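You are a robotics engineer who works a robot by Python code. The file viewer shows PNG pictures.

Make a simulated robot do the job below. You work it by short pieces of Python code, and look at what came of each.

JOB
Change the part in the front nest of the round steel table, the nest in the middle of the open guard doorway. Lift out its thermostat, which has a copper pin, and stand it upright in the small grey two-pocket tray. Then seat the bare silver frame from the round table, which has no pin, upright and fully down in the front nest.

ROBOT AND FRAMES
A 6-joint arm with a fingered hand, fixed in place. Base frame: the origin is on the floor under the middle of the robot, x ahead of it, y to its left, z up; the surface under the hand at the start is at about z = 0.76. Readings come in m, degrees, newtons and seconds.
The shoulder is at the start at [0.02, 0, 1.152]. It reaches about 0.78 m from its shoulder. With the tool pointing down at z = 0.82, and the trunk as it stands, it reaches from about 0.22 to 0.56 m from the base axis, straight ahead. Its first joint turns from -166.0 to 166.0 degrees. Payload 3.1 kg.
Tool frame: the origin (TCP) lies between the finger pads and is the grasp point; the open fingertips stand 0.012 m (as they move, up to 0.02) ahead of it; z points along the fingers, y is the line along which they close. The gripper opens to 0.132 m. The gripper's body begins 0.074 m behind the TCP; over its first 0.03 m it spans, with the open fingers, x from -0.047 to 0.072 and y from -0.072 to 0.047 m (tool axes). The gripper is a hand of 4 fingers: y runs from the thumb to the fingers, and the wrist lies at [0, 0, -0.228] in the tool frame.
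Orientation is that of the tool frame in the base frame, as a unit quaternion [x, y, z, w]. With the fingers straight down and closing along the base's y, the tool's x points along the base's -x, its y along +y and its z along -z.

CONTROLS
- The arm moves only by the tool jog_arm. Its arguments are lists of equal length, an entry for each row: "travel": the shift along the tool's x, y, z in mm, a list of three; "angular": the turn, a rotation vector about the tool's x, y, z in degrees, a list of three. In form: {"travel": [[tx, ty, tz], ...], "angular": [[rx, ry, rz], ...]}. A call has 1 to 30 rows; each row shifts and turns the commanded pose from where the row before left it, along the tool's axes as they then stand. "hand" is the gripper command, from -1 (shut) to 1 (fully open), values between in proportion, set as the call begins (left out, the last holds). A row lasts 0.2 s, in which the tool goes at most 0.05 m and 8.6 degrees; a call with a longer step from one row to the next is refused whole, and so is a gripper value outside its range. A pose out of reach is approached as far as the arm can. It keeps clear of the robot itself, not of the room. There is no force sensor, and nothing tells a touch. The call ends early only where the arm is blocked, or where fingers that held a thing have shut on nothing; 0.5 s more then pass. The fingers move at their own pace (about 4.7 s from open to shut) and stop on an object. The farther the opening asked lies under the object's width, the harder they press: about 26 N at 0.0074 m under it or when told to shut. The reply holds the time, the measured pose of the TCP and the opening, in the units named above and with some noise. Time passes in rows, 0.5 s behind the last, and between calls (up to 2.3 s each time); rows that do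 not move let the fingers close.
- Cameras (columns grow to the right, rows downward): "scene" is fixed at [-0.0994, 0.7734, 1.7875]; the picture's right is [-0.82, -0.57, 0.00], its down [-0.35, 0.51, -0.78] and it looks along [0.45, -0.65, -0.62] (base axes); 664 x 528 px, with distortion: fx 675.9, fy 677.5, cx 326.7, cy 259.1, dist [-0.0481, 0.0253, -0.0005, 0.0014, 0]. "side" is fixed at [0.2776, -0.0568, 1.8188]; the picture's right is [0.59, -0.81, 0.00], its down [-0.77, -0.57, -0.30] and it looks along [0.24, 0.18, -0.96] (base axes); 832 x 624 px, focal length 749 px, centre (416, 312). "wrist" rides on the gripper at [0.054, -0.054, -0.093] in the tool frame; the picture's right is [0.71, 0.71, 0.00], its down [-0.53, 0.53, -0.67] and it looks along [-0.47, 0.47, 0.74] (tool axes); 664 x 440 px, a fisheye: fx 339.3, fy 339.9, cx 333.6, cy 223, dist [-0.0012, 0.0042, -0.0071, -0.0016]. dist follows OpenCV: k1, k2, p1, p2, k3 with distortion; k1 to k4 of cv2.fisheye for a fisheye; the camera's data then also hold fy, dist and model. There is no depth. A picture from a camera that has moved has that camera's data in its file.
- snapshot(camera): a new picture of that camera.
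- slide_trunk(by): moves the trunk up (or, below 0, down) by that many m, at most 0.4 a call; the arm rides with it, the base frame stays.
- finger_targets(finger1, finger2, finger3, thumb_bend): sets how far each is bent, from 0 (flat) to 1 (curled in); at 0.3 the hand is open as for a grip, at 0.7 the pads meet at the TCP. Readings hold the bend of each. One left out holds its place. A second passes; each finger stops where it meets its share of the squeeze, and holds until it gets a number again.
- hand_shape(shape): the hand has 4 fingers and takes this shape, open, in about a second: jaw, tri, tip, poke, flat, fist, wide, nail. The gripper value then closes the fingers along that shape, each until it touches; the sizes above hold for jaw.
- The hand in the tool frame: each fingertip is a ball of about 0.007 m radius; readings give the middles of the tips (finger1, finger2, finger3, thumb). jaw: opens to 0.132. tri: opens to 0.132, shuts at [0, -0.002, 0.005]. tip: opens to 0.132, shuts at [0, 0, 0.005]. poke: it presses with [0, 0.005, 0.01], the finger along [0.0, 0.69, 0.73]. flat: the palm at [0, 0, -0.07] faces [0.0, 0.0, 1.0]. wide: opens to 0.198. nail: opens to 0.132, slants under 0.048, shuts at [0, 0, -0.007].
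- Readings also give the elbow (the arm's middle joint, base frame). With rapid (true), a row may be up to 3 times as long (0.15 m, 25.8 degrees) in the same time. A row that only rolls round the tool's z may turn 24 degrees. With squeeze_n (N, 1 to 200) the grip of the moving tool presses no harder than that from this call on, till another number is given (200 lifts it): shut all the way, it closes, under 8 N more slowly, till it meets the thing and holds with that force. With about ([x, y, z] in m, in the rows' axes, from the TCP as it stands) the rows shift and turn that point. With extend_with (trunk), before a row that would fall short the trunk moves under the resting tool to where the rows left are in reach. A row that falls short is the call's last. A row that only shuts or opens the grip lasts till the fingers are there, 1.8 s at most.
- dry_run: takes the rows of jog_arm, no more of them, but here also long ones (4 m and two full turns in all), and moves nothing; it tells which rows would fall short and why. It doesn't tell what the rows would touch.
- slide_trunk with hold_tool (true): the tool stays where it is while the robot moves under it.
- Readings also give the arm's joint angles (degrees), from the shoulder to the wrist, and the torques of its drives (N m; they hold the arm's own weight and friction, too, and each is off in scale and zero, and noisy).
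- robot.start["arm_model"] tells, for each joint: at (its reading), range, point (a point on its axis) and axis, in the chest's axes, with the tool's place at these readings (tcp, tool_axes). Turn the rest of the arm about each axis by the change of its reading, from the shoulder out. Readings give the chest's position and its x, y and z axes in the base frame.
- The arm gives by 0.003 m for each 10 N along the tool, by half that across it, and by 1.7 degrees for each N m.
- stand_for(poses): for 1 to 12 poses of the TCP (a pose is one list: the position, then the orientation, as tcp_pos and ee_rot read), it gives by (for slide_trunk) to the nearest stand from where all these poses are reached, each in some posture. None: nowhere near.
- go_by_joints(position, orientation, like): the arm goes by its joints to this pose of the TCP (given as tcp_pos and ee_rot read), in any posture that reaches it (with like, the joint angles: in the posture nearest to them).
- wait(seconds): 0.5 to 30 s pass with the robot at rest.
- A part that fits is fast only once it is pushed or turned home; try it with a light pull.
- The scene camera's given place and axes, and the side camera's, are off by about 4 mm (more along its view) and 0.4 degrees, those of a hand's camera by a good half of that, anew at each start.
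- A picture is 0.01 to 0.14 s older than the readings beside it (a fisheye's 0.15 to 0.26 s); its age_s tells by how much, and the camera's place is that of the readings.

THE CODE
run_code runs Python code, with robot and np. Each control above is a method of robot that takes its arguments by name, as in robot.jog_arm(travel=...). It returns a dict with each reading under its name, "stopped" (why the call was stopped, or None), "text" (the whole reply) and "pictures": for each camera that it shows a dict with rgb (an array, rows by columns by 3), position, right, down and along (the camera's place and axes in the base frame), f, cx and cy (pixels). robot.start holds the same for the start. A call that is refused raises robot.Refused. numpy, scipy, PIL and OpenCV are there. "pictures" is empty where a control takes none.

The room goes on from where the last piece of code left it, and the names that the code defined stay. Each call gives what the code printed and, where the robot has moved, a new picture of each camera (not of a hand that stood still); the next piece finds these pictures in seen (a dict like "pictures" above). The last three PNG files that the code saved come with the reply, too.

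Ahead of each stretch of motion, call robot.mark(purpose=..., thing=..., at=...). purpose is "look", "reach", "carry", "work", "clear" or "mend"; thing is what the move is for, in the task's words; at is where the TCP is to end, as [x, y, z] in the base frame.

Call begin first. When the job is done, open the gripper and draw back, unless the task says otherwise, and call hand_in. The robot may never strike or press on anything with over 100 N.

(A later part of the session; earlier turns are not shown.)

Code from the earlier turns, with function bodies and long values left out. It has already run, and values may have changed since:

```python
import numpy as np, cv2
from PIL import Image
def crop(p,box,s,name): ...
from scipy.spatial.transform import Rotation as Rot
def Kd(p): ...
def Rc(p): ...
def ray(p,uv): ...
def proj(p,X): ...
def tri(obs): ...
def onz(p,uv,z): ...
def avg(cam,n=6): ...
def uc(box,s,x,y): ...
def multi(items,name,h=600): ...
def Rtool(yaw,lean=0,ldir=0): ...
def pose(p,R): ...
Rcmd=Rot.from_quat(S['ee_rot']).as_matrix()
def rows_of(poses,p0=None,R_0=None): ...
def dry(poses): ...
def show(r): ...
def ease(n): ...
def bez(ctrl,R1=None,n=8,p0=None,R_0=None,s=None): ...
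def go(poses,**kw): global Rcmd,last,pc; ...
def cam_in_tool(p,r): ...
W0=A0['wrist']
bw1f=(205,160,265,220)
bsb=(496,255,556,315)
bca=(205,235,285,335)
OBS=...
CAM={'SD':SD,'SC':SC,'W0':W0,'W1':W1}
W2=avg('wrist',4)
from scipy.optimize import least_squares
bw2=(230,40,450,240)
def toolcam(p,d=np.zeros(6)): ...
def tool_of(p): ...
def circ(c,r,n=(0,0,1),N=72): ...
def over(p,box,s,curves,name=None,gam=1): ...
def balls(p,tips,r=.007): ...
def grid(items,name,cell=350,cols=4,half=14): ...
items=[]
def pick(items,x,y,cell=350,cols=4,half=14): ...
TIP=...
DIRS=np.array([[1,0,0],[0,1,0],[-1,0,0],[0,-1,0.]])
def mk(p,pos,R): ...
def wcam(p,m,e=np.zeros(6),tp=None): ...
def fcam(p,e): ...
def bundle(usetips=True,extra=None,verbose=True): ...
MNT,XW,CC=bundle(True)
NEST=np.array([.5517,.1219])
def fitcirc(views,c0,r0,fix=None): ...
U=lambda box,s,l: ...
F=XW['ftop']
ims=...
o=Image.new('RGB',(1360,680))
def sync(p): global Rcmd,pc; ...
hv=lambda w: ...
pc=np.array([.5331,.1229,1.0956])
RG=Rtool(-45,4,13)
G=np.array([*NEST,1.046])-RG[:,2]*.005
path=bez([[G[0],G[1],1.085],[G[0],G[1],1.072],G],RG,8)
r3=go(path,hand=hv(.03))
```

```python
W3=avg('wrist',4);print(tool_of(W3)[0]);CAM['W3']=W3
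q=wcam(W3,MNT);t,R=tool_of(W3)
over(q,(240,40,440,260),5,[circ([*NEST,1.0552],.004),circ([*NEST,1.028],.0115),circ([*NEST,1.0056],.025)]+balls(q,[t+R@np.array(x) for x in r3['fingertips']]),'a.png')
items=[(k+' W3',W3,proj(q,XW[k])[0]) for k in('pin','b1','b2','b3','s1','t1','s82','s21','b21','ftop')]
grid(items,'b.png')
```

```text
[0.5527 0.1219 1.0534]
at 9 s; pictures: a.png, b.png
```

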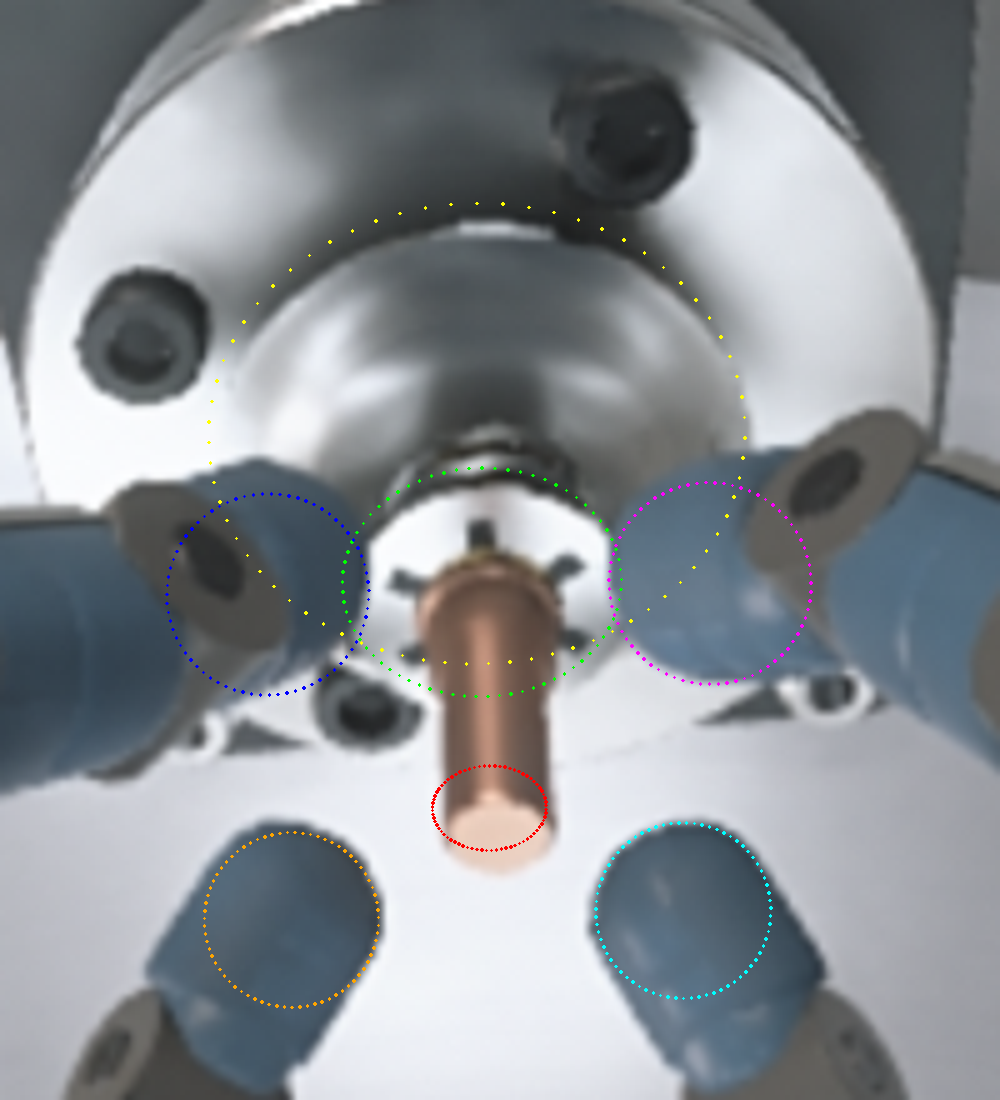

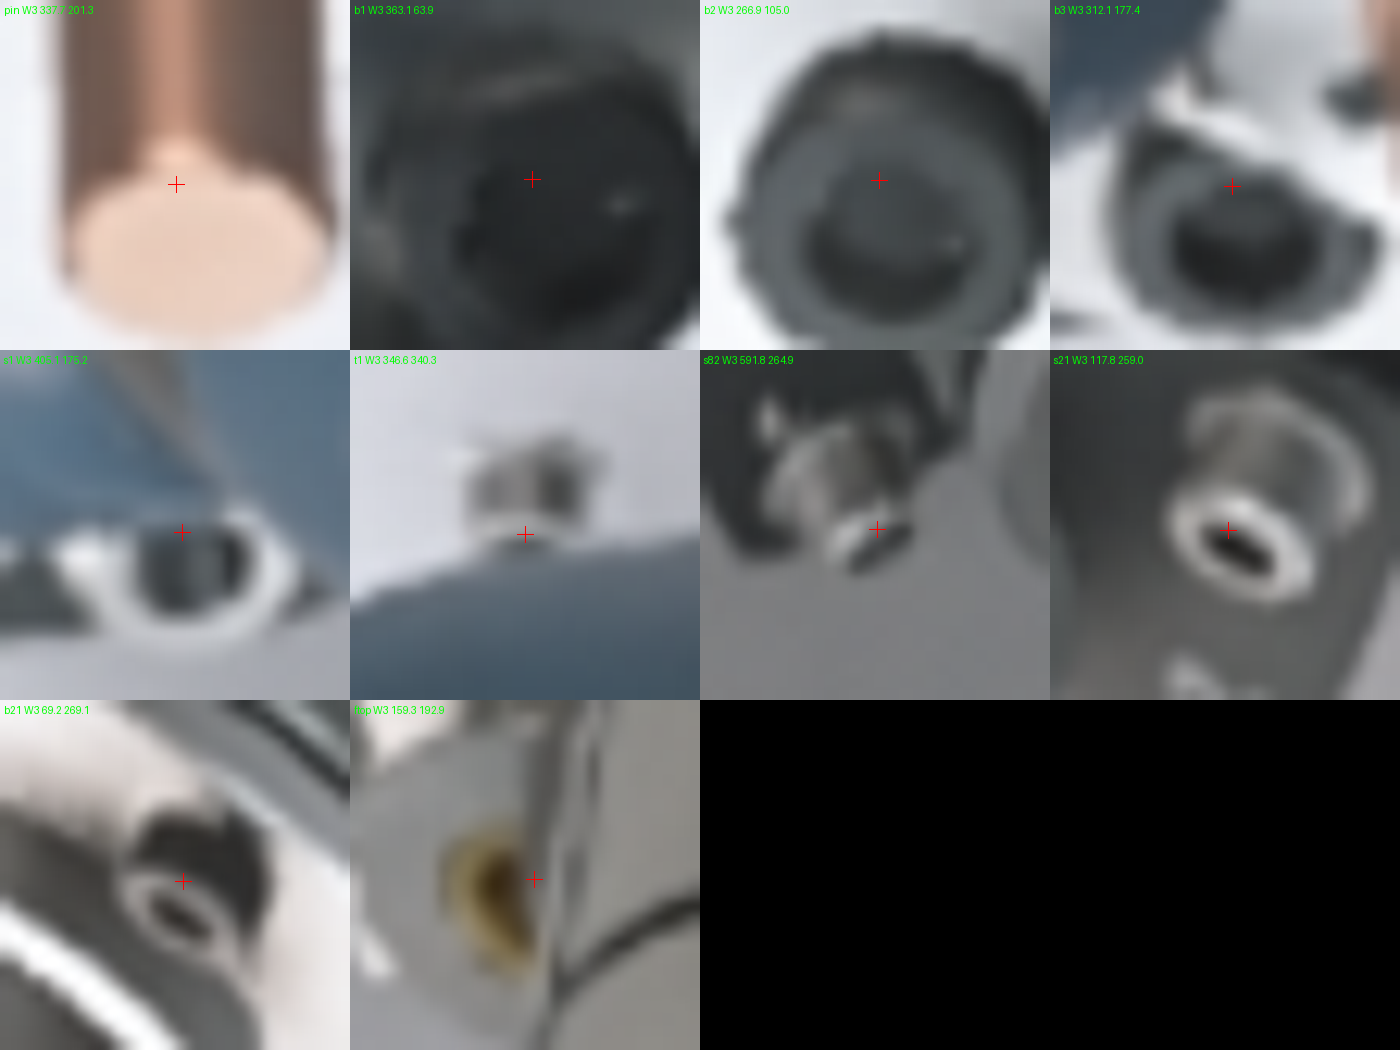

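```python
for xy in[(200,252),(560,222),(893,233),(1247,238),(193,565),(877,546),(1238,548),(179,915)]: pick(items,*xy)
OBS['cap']['W3']=uc((240,40),5,489,607)
TIP.append(([uc((240,40),5,*u) for u in[(716,572),(679,910),(293,909),(262,572)]],0.0215))
import inspect
def bundle(usetips=True,extra=None,verbose=True,sp=.001):
    cn=list(CAM);pn=list(OBS)
    X0=np.array([XW[k] if k in XW else tri([(CAM[c],u) for c,u in OBS[k].items()])[0] for k in pn])
    nt=2*len(TIP)
    def un(x):
        m=x[:6];E=x[6:6+6*len(cn)].reshape(-1,6);T=x[6+6*len(cn):6+6*len(cn)+nt].reshape(-1,2);X=X0+x[6+6*len(cn)+nt:].reshape(-1,3)
        C={c:(wcam(CAM[c],m,E[i]) if c[0]=='W' else fcam(CAM[c],E[i])) for i,c in enumerate(cn)}
        return m,E,T,dict(zip(pn,X)),C
    def f(x):
        m,E,T,X,C=un(x);res=[m[:3]/.0025,m[3:]/np.radians(.25)]
        for i,c in enumerate(cn):
            res+=[E[i,:3]/(sp if c[0]=='W' else .005),E[i,3:]/np.radians(.12 if c[0]=='W' else .4)]
            ks=[k for k in pn if c in OBS[k]]
            if ks: res.append(((proj(C[c],[X[k] for k in ks])-np.array([OBS[k][c] for k in ks]))/.4).ravel())
        q=toolcam(W0,m)
        for (uv,rho),t in zip(TIP,T):
            res.append(t/.001)
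            if usetips: res.append(((proj(q,DIRS*(rho+t[0])+[0,0,.005+t[1]])-np.array(uv))/1.5).ravel())
        B=np.array([X['b%d'%i] for i in(1,2,3,4)]);c=B.mean(0)
        res+=[(B[:,2]-c[2])/.0002,(X['pin']-c)[:2]/.0007,(X['cap']-X['pin'])[:2]/.0002,[(X['b21'][2]-c[2])/.0003,(X['p8'][2]-X['pin'][2])/.0003,(X['t1'][2]-X['t2'][2])/.0003]]
        res+=[[(X[k][2]-X['s1'][2])/.0003 for k in('s2','s81','s82','s21') if k in X]]
        d=B-c;res+=[(np.array([-d[i,1],d[i,0]])-d[(i+1)%4,:2])/.0002 for i in range(4)]
        if extra: res+=extra(X,C,m)
        return np.concatenate(res)
    o=least_squares(f,np.zeros(6+6*len(cn)+nt+X0.size),x_scale=.001,loss='soft_l1',f_scale=2)
    m,E,T,X,C=un(o.x);sd=np.sqrt(np.diag(np.linalg.inv(o.jac.T@o.jac)))
    if verbose:
        print('cost',o.cost,'dof',len(o.fun)-len(o.x),'mount',m[:3]*1000,np.degrees(m[3:]),'sd',sd[:3]*1000,'tips',T.ravel()*1000)
        for c,e in zip(cn,E): print(' ',c,(e[:3]*1000).round(1),np.degrees(e[3:]).round(2))
        for k,s_ in zip(pn,sd[6+6*len(cn)+nt:].reshape(-1,3)):
            if k in('pin','cap','ftop','far','near'): print(' ',k,X[k],(s_*1000).round(1))
        print(' nest',np.mean([X['b%d'%i] for i in(1,2,3,4)],0))
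    return m,X,C
MNT,XW,CC=bundle()
def true_tool(c):
    q=toolcam(c,MNT);R=Rc(c).T@Rc(q);return c['position']-R@q['position'],R
t,R=true_tool(CC['W3']);print('tool',t,'ball plane centre',t+R[:,2]*.005,'pin',XW['pin'])
```

```text
cost 21.16917609495466 dof 129 mount [-2.2606  0.8751 -2.6725] [ 0.0869 -0.1365  0.0501] sd [0.5705 0.6103 1.1448] tips [ 0.7982 -0.0153 -0.081  -0.2614  0.4978  0.5231]
  SD [ 3.1 -1.8 -4.7] [-0.09 -0.12  0.03]
  SC [-0.5  1.9  2.1] [ 0.03  0.18 -0.03]
  W0 [ 0.1 -0.4  0.4] [-0.05 -0.04 -0.06]
  W1 [ 0.7  1.3 -0.4] [-0.03  0.03  0.02]
  W2 [-0.1 -0.3  1.1] [ 0.02 -0.05  0.02]
  W3 [-0.8 -0.4 -0.9] [0.05 0.01 0.02]
  pin [0.5519 0.1222 1.0562] [1.2 0.6 1.7]
  cap [0.5519 0.1221 1.029 ] [1.2 0.6 1.8]
  ftop [0.5996 0.01   0.9919] [1.6 0.9 2.2]
  far [0.4699 0.075  0.7787] [1.4 1.  3.1]
  near [0.3981 0.0746 0.783 ] [1.3 1.1 3.1]
 nest [0.5519 0.1222 1.003 ]
tool [0.5518 0.1215 1.0525] ball plane centre [0.5522 0.1215 1.0475] pin [0.5519 0.1222 1.0562]
at 9 s; pictures: none, as the robot has not moved
```

```python
pc=t.copy()
r4=go([(pc,Rcmd)],hand=-1,squeeze_n=20)
W4=avg('wrist',3);print(tool_of(W4)[0])
crop(W4,(240,40,440,260),5,'a.png')
```

```text
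stopped None | tcp [0.5524, 0.1224, 1.0523] cmd [0.5518 0.1215 1.0525] | rot err [ 0.1   0.01 -0.07] | open 0.0025
 tips [[0.0087, -0.0003, 0.005], [0.0002, 0.0068, 0.0049], [-0.0071, 0.0, 0.0052], [0.0004, -0.0082, 0.0049]] 
 q [-12.8, 64.6, 0.0, 45.0, 0.1, 66.4, -32.2] tq [-0.28, -20.14, -0.32, -3.05, 0.0, -0.2, 0.07] chest [0.0014, 0.001, 1.253]
[0.5526 0.1219 1.0531]
at 11 s; pictures: scene, wrist, side, a.png
```

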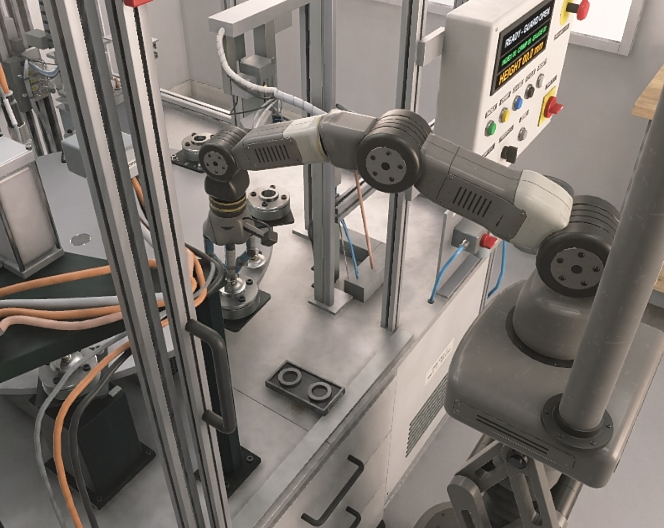

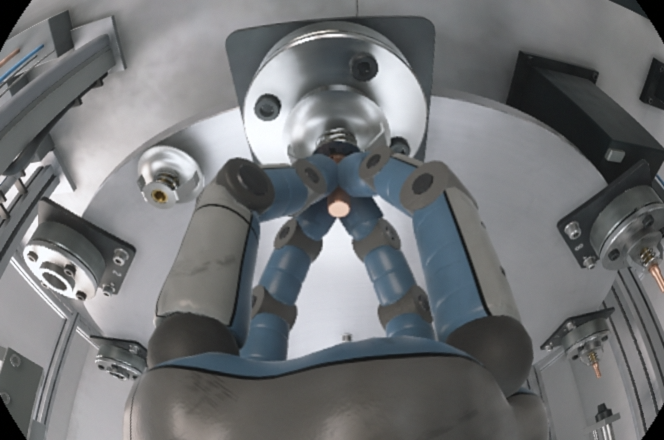

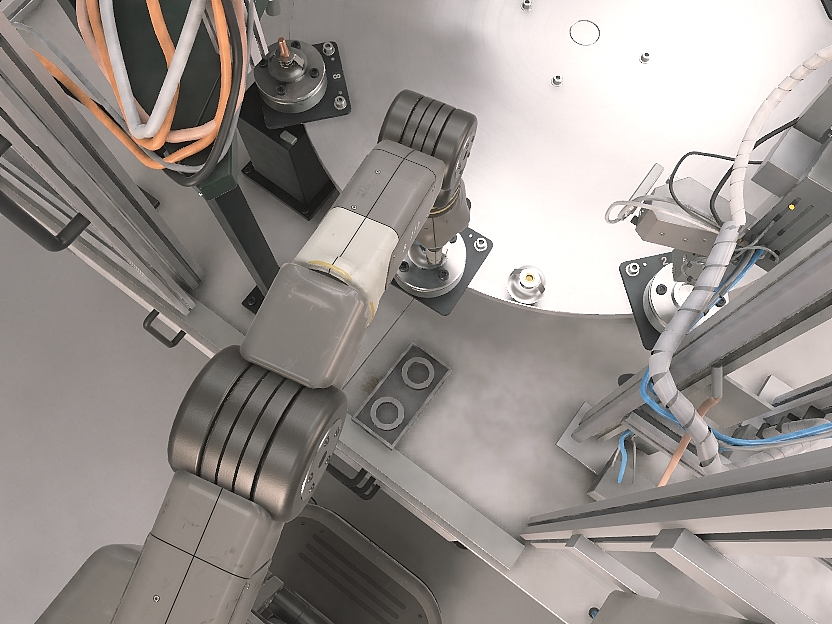

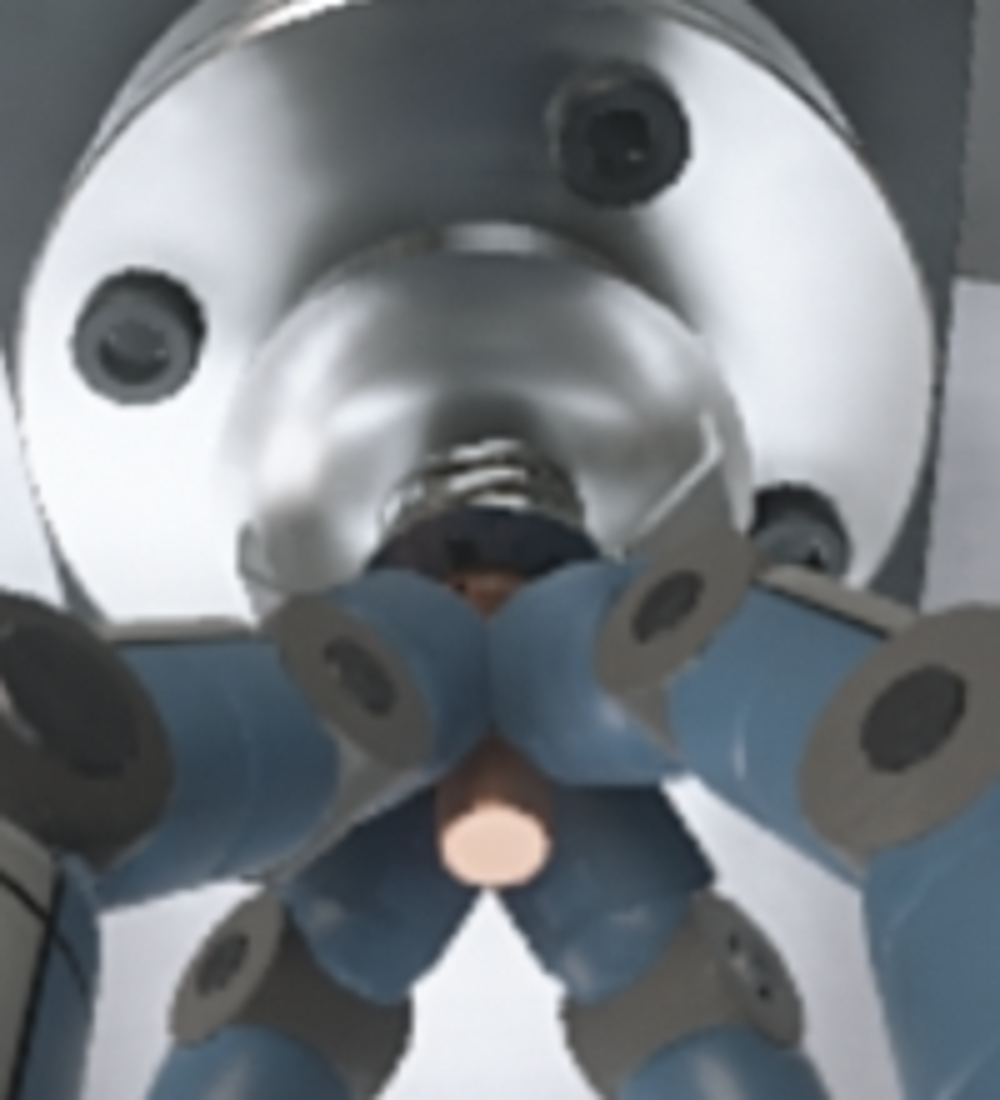

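```python
robot.mark(purpose='carry',thing='thermostat to the two-pocket tray',at=[.470,.075,.828])
r5=go(bez([pc+[0,0,.032]],None,7))
W5=avg('wrist',3);print(tool_of(W5)[0]);S5=avg('scene',3)
crop(W5,(240,20,440,240),5,'a.png')
crop(W4,(125,135,215,220),11,'b.png')
crop(S5,(205,235,285,335),10,'c.png')
```

```text
stopped None | tcp [0.5529, 0.1213, 1.0848] cmd [0.5518 0.1215 1.0845] | rot err [ 0.1   0.01 -0.07] | open 0.0031
 tips [[0.0087, -0.0003, 0.005], [0.0002, 0.0068, 0.0049], [-0.0071, 0.0, 0.0052], [0.0004, -0.0082, 0.0049]] 
 q [-12.7, 62.3, 0.0, 42.5, 0.1, 71.1, -32.3] tq [-0.28, -19.96, -0.45, -3.03, -0.04, -0.14, 0.08] chest [0.0015, 0.001, 1.2531]
[0.5542 0.1211 1.0856]
at 13 s; pictures: scene, wrist, side, a.png, b.png, c.png
```

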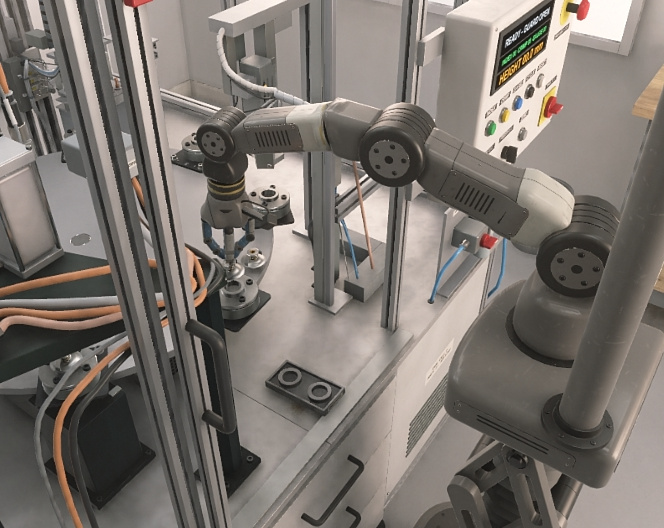

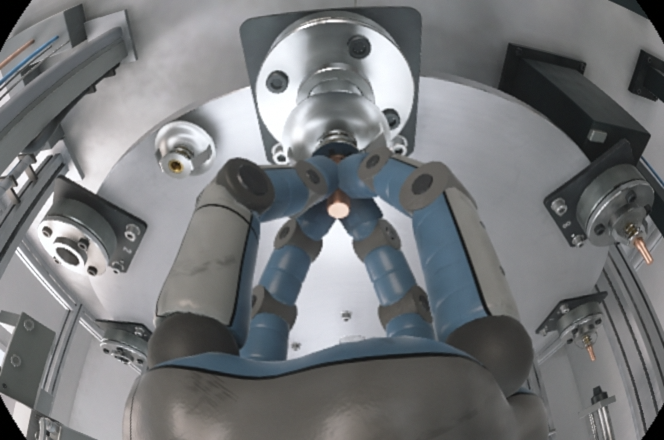

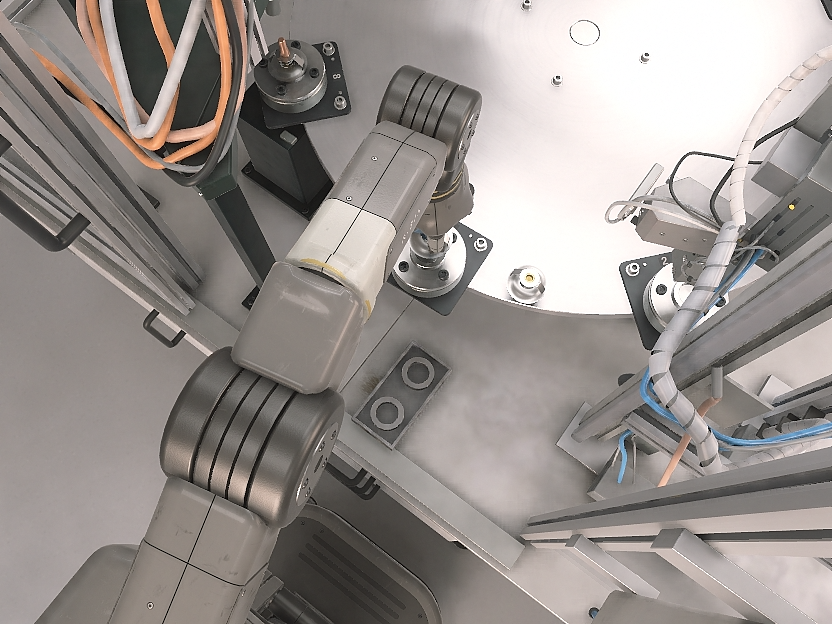

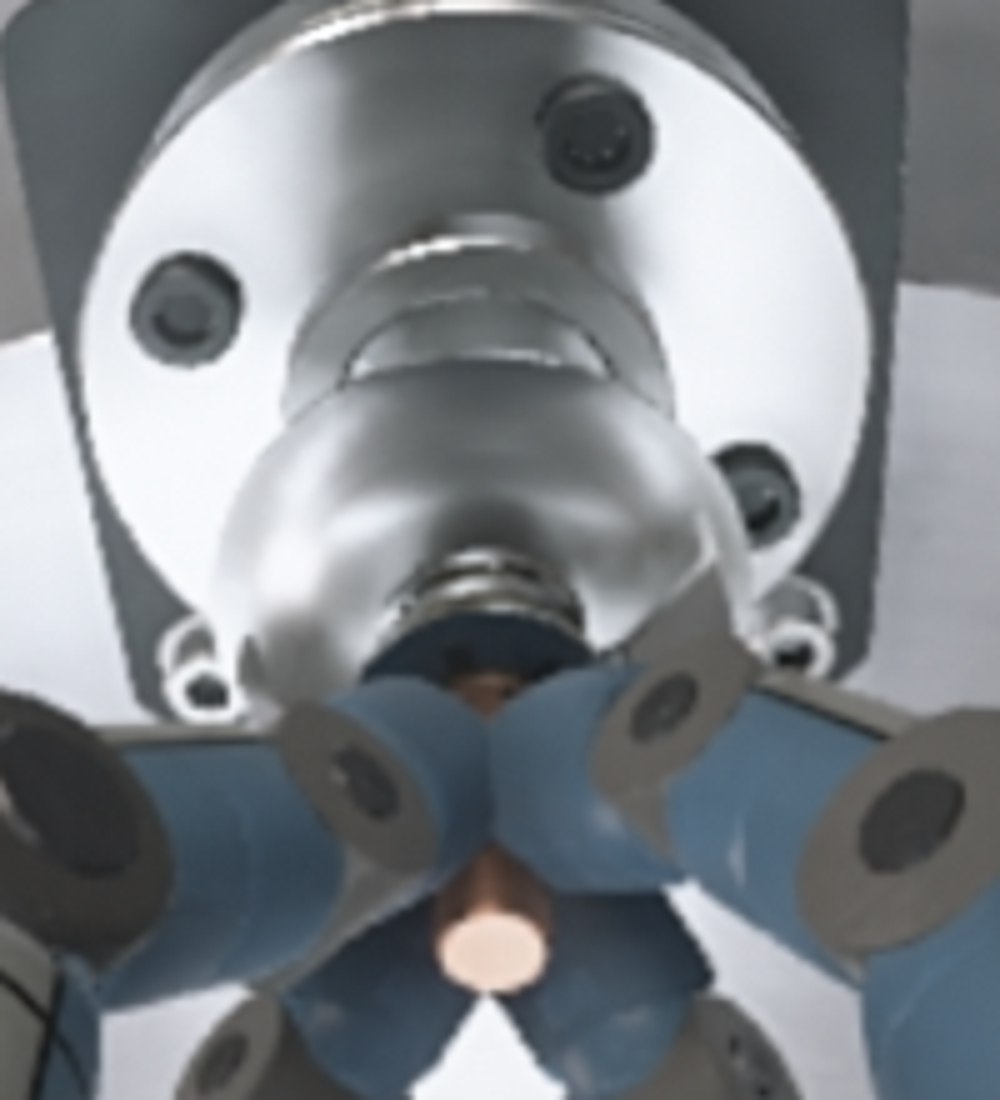

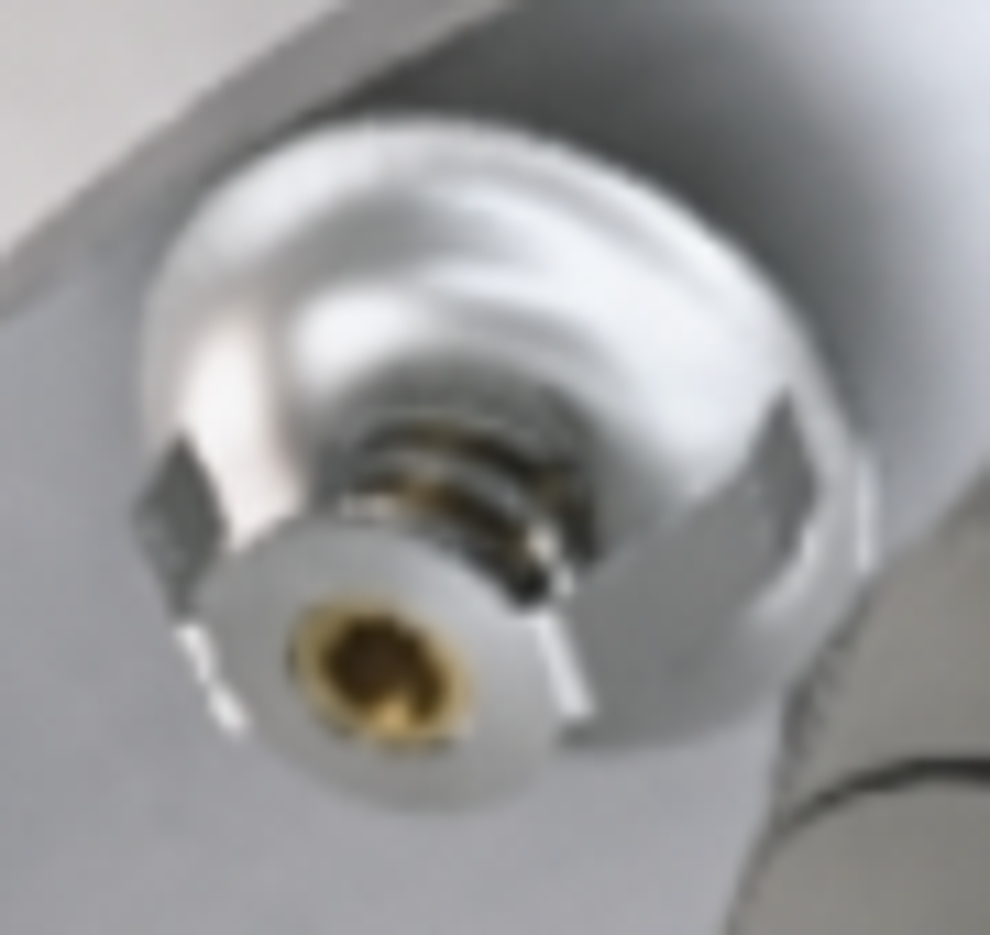

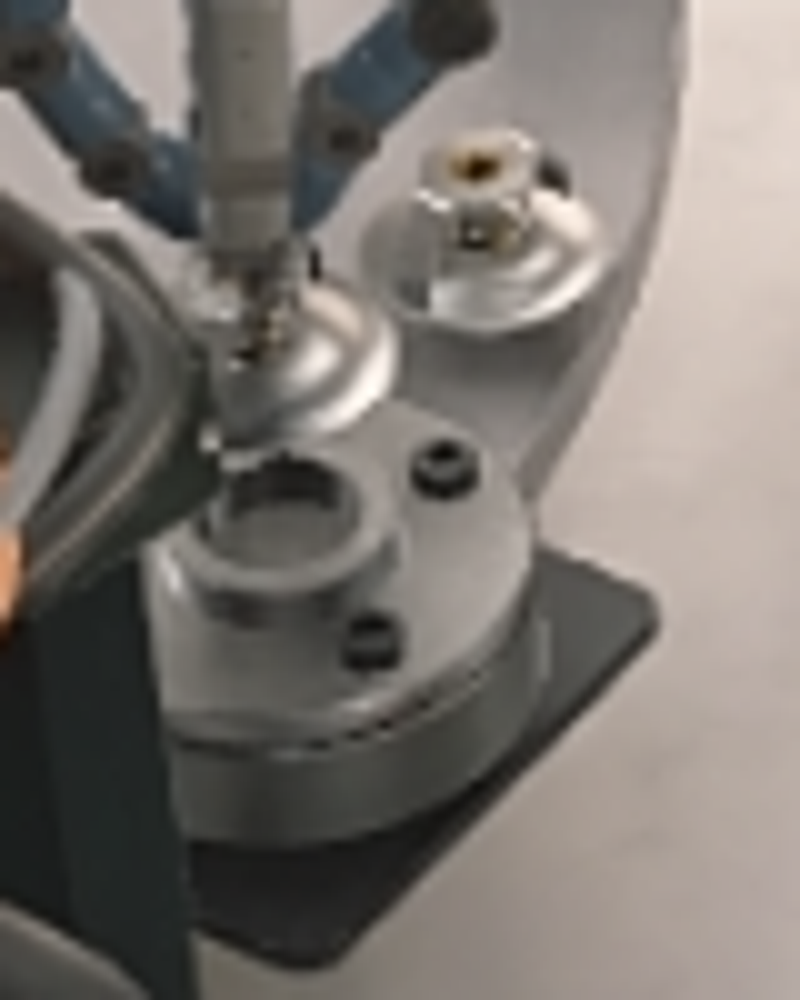

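```python
CAM['W4']=W4;CAM['W5']=W5
b4=(240,40);b5=(240,20);b4f=(125,135)
for k,u in {'b1':(622,139),'b2':(133,342)}.items(): OBS[k]['W4']=uc(b4,5,*u)
OBS['ftop']['W4']=uc(b4f,11,381,668)
for k,u in {'b1':(596,140),'b2':(184,313),'s1':(792,655),'s2':(206,692)}.items(): OBS[k]['W5']=uc(b5,5,*u)
items=[(k+' W4',W4,proj(wcam(W4,MNT),XW[k])[0]) for k in('s82','s21','b21','ftop')]+[(k+' W5',W5,proj(wcam(W5,MNT),XW[k])[0]) for k in('s82','s21','b21','ftop','p8','t1','t2','b4')]
grid(items,'a.png')
crop(W5,(270,70,400,180),10,'b.png')
crop(W5,(145,110,225,190),12,'c.png')
```

```text
at 13 s; pictures: a.png, b.png, c.png
```

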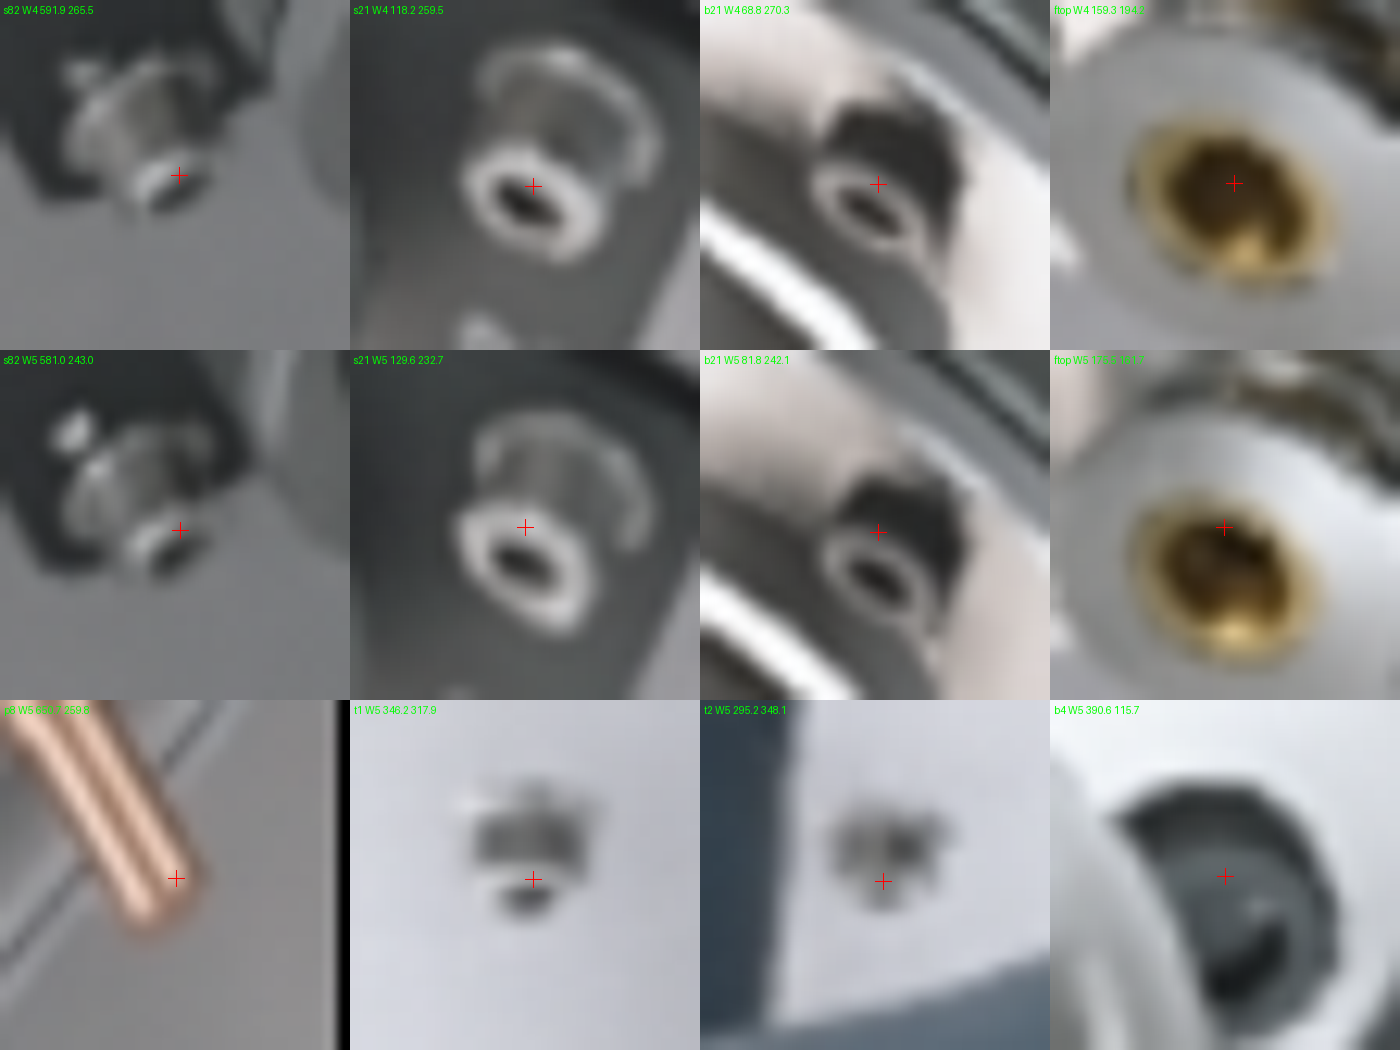

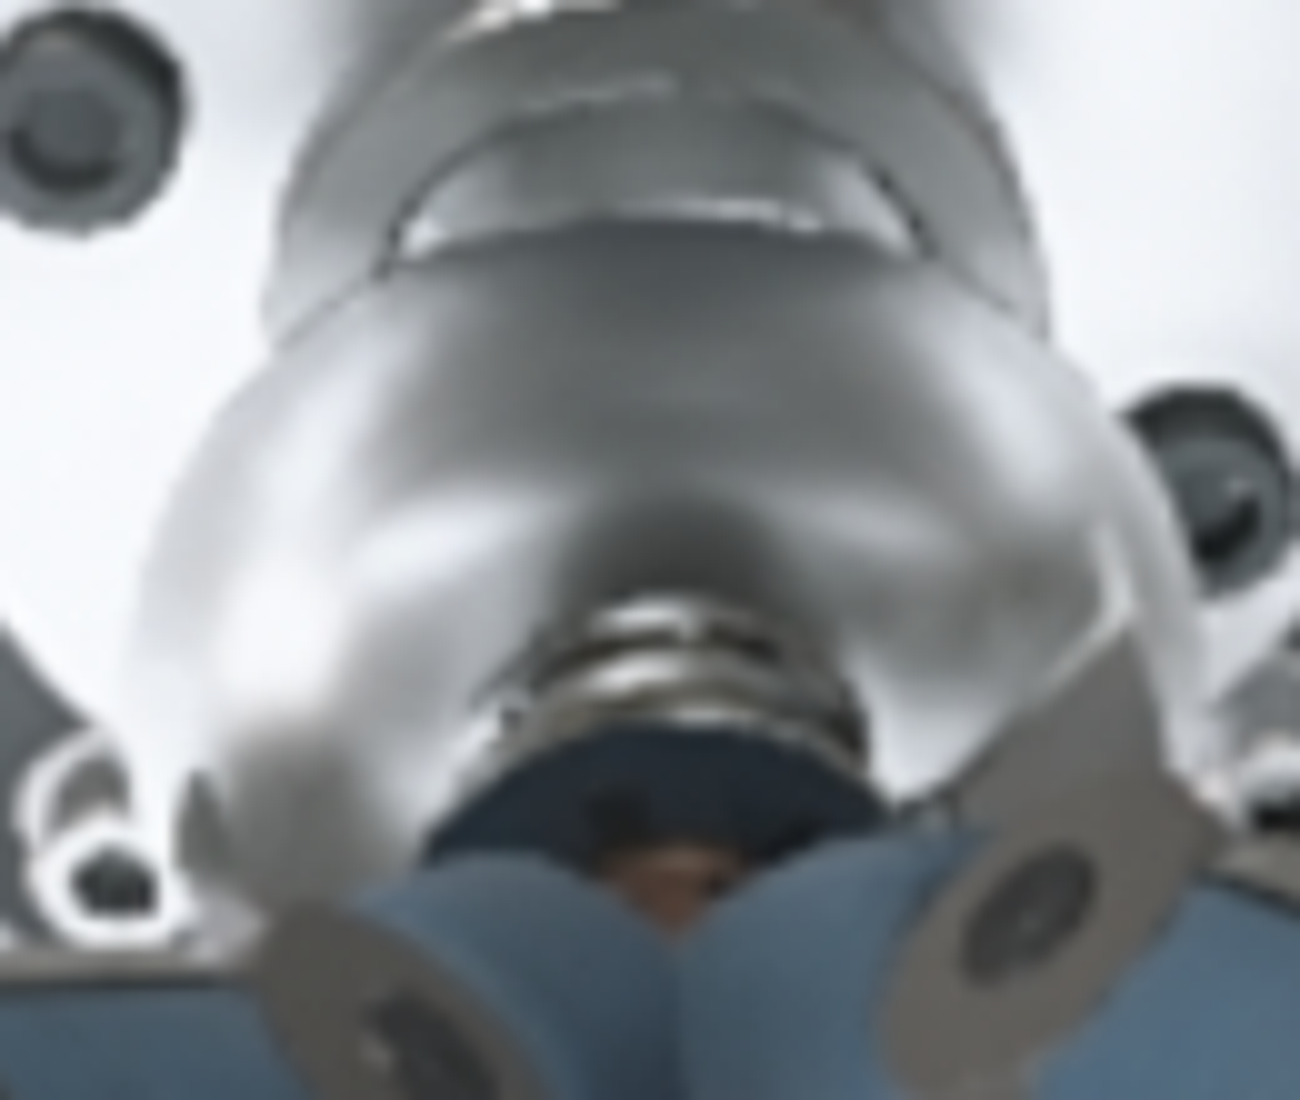

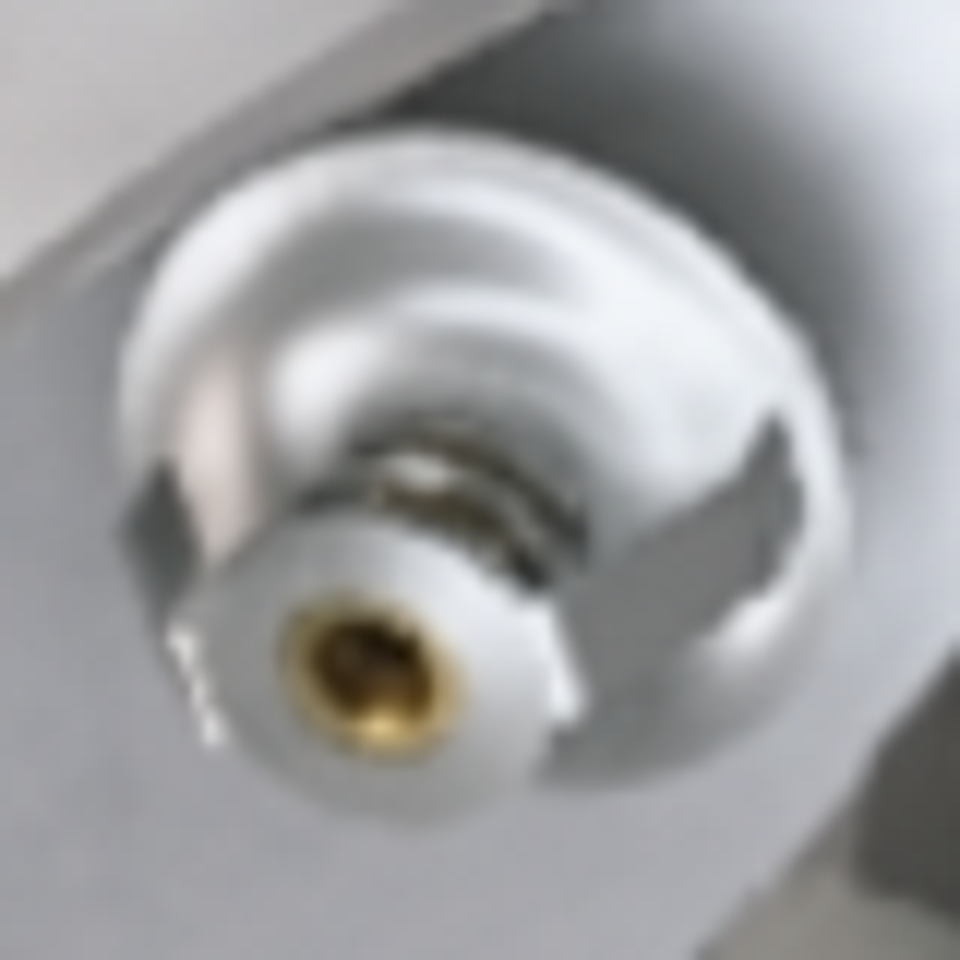

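```python
for xy in[(177,193),(530,204),(870,208),(1232,203),(176,557),(525,568),(877,580),(1226,578),(168,905),(525,897),(882,898),(1222,930)]: pick(items,*xy)
MNT,XW,CC=bundle()
NEST=np.mean([XW['b%d'%i] for i in(1,2,3,4)],0)[:2]
def onplane(p,uv,c,n):
    o,v=ray(p,uv);return o+v*((c-o)@n)/(v@n)
def circres(p,us,c,n,r): return [(np.linalg.norm(onplane(p,u,c,n)-c)-r)*1000 for u in us]
PN=XW['pin']
fl3=U(b4,5,[(490,219),(240,340),(345,250),(690,312),(750,430)])
print('flange',fitcirc([(CC['W2'],U(bw2,5,[(525,277),(620,297),(730,460),(324,450),(420,303),(700,368)])),(CC['W3'],fl3)],[*NEST,1.005],.025,PN[:2]))
print('cap',fitcirc([(CC['W2'],U(bw2,5,[(525,460),(419,555),(600,487),(452,487)])),(CC['W3'],U(b4,5,[(488,483),(372,532),(605,530)]))],[*NEST,1.028],.011,PN[:2]))
b5b=(270,70);b5f=(145,110)
print('bore',fitcirc([(CC['W5'],U(b5b,10,[(385,260),(430,185),(520,115),(660,82),(790,115),(880,180),(930,250)]))],[*NEST,1.005],.014,NEST))
print('ring',fitcirc([(CC['W5'],U(b5b,10,[(262,310),(290,190),(340,120),(450,35),(960,105),(1020,200),(1050,320)]))],[*NEST,1.005],.02,NEST))
ff=[(CC['W4'],U(b4f,11,[(420,117),(250,160),(143,330),(600,175),(760,300),(872,530),(720,725),(600,748)])),(CC['W5'],U(b5f,12,[(420,128),(240,185),(120,400),(600,175),(790,345),(853,540),(760,740),(600,792)]))]
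FF=fitcirc(ff,[.6,.01,.97],.025);print('frame flange',FF, fitcirc(ff,[.6,.01,.97],.025,XW['ftop'][:2]))
fc=[(CC['W4'],U(b4f,11,[(330,515),(230,552),(195,600),(470,565),(430,812),(300,780),(535,775)])),(CC['W5'],U(b5f,12,[(340,508),(240,550),(460,550),(410,828),(280,790),(520,785)]))]
print('frame cap',fitcirc(fc,XW['ftop'],.0115),fitcirc(fc,XW['ftop'],.0115,XW['ftop'][:2]))
for nm,u4,u5 in[('armR foot',(788,388),(778,412)),('armR knee near',(745,465),(738,482)),('armR top near',(540,612),(538,608)),('armR top far',(582,715),(572,716)),('armL foot',(183,435),(168,458)),('armL knee',(130,515),(120,530)),('armL top near',(183,625),(178,632)),('armL top far',(238,732),(213,742))]:
    X,e=tri([(CC['W4'],uc(b4f,11,*u4)),(CC['W5'],uc(b5f,12,*u5))]);print(nm,((X-XW['ftop'])*1000).round(1),e)
```

```text
cost 31.493329070205853 dof 165 mount [-2.1649  0.7808 -2.8016] [ 0.0757 -0.1444  0.0607] sd [0.5586 0.5995 1.1412] tips [ 0.8589 -0.0156  0.0139 -0.2664  0.5289  0.5248]
  SD [ 2.6 -1.1 -3.9] [-0.15 -0.17  0.01]
  SC [-0.1  0.8  2.8] [0.05 0.19 0.  ]
  W0 [ 0.4 -0.4  0.6] [-0.08 -0.07 -0.05]
  W1 [ 1.3  1.2 -0.1] [-0.04  0.02  0.03]
  W2 [ 0.2 -0.4  1.7] [-0.01 -0.05  0.02]
  W3 [-0.4 -0.5 -0.3] [ 0.03 -0.03  0.03]
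  W4 [-0.   0.  -0.6] [0.01 0.04 0.03]
  W5 [-1.8  0.3 -1. ] [ 0.08 -0.   -0.05]
  pin [0.5522 0.122  1.0569] [1.1 0.5 1.5]
  cap [0.5522 0.122  1.0298] [1.1 0.5 1.6]
  ftop [0.6003 0.0098 0.992 ] [1.3 0.8 1.7]
  far [0.4704 0.0747 0.7792] [1.3 0.9 2.9]
  near [0.3986 0.0743 0.7835] [1.3 1.  3. ]
 nest [0.5521 0.122  1.0039]
flange (array([ 0.5521, -3.3382,  1.007 ,  0.0248]), np.float64(0.9228681292907868))
cap (array([0.5521, 5.9885, 1.029 , 0.0116]), np.float64(0.2373073312043686))
bore (array([ 0.5521, -1.0312,  1.0084,  0.0154]), np.float64(0.14626302553258017))
ring (array([ 0.5521, -5.6446,  1.0081,  0.0212]), np.float64(0.27236666455045244))
frame flange (array([0.5993, 0.0107, 0.9732, 0.0247]), np.float64(0.8262702983984003)) (array([0.6   , 3.4327, 0.9718, 0.0249]), np.float64(0.9147387094912869))
frame cap (array([0.6002, 0.0096, 0.992 , 0.0117]), np.float64(0.7462838691745123)) (array([ 0.6003, -1.1498,  0.9919,  0.0117]), np.float64(0.5827004428221507))
armR foot [ -1.7  20.2 -23.1] [0.0, 0.0]
armR knee near [ -1.2  19.4 -16.3] [0.1, 0.1]
armR top near [-3.8 12.1 -0.2] [0.0, 0.0]
armR top far [ 4.2 12.  -0.4] [0.0, 0.0]
armL foot [ -6.9 -18.2 -15.3] [0.0, 0.0]
armL knee [ -7.3 -18.   -7. ] [0.1, 0.1]
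armL top near [ -4.6 -11.8   0.4] [0.2, 0.2]
armL top far [  5.4 -13.2  -1.6] [0.2, 0.2]
at 13 s; pictures: none, as the robot has not moved
```

```python
TC=toolcam(W0,MNT)
def fitheld(pin,cap,fl,sc=None,tp=None):
    def un(x):
        n=np.array([x[3],x[4],-1]);n/=np.linalg.norm(n);return x[:3],n   # pin top, up axis (tool frame)
    def f(x):
        c,n=un(x)
        res=list((proj(TC,c)[0]-pin)/3/.15)+list(np.array(circres(TC,cap,c-n*.0278,n,.0116))/.25)+list(np.array(circres(TC,fl,c-n*.0497,n,.0248))/.35)
        g=c+n*(.005-c[2])/n[2];res+=list(g[:2]*1000/.7)
        if sc:
            t,R=tp;res+=list(np.array(circres(CC['SC'],sc,t+R@(c-n*.0497),R@n,.0248))/1.2)
        return res
    o=least_squares(f,[0,0,-.004,0,0],x_scale=[.001]*3+[.02]*2);c,n=un(o.x)
    print('res',np.round(o.fun,1),'sd',np.sqrt(np.diag(np.linalg.inv(o.jac.T@o.jac))));return c,n
t3,R3=true_tool(CC['W3']);t5,R5=true_tool(CC['W5'])
c,n=fitheld(OBS['pin']['W3'],U(b4,5,[(488,483),(372,532),(605,530)]),fl3);print('before',c,n,R3@n)
c,n=fitheld(uc(b5,5,493,952),U(b5b,10,[(670,727),(540,755),(440,835),(800,748),(880,812)]),U(b5b,10,[(660,218),(400,268),(280,350),(150,560),(930,262),(1040,330),(1125,425),(1200,590)]),U(bca,10,[(398,345),(370,405),(300,443),(230,445),(365,290)]),(t5,R5))
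print('held',c,n,'world axis',R5@n,'flange',t5+R5@(c-n*.0497),'tool',t5)
HC,HN=c,n
cur=lambda t,R:[circ(t+R@HC,.004,R@HN),circ(t+R@(HC-HN*.0278),.0116,R@HN),circ(t+R@(HC-HN*.0497),.0248,R@HN)]
over(CC['W5'],(260,60,410,230),6,cur(t5,R5),'a.png')
over(dict(CC['SC'],rgb=S5['rgb']),(205,240,265,300),15,cur(t5,R5),'b.png')
D5=avg('side',3);over(dict(CC['SD'],rgb=D5['rgb']),(395,215,465,285),13,cur(t5,R5),'c.png')
```

```text
res [-0.1  0.1 -0.2  0.   0.6 -0.1  0.9  0.2 -1.2  1.3  0.9  0.1] sd [0.0005 0.0005 0.0009 0.0104 0.01  ]
before [ 0.0003  0.0008 -0.0038] [-0.0366  0.0752 -0.9965] [0.0091 0.0104 0.9999]
res [-0.3  1.8 -1.  -0.7 -0.9 -0.5 -2.3 -0.8  0.9  0.9 -0.1  1.   1.2  0.6
  0.5  0.9 -0.6  0.7 -0.1 -0.2 -1.1  1. ] sd [0.0004 0.0004 0.0007 0.0076 0.0082]
held [ 0.0007 -0.0004 -0.0074] [ 0.0084  0.0021 -1.    ] world axis [-0.0735 -0.0098  0.9972] flange [0.5547 0.1219 1.0423] tool [0.5524 0.1213 1.0846]
at 13 s; pictures: a.png, b.png, c.png
```

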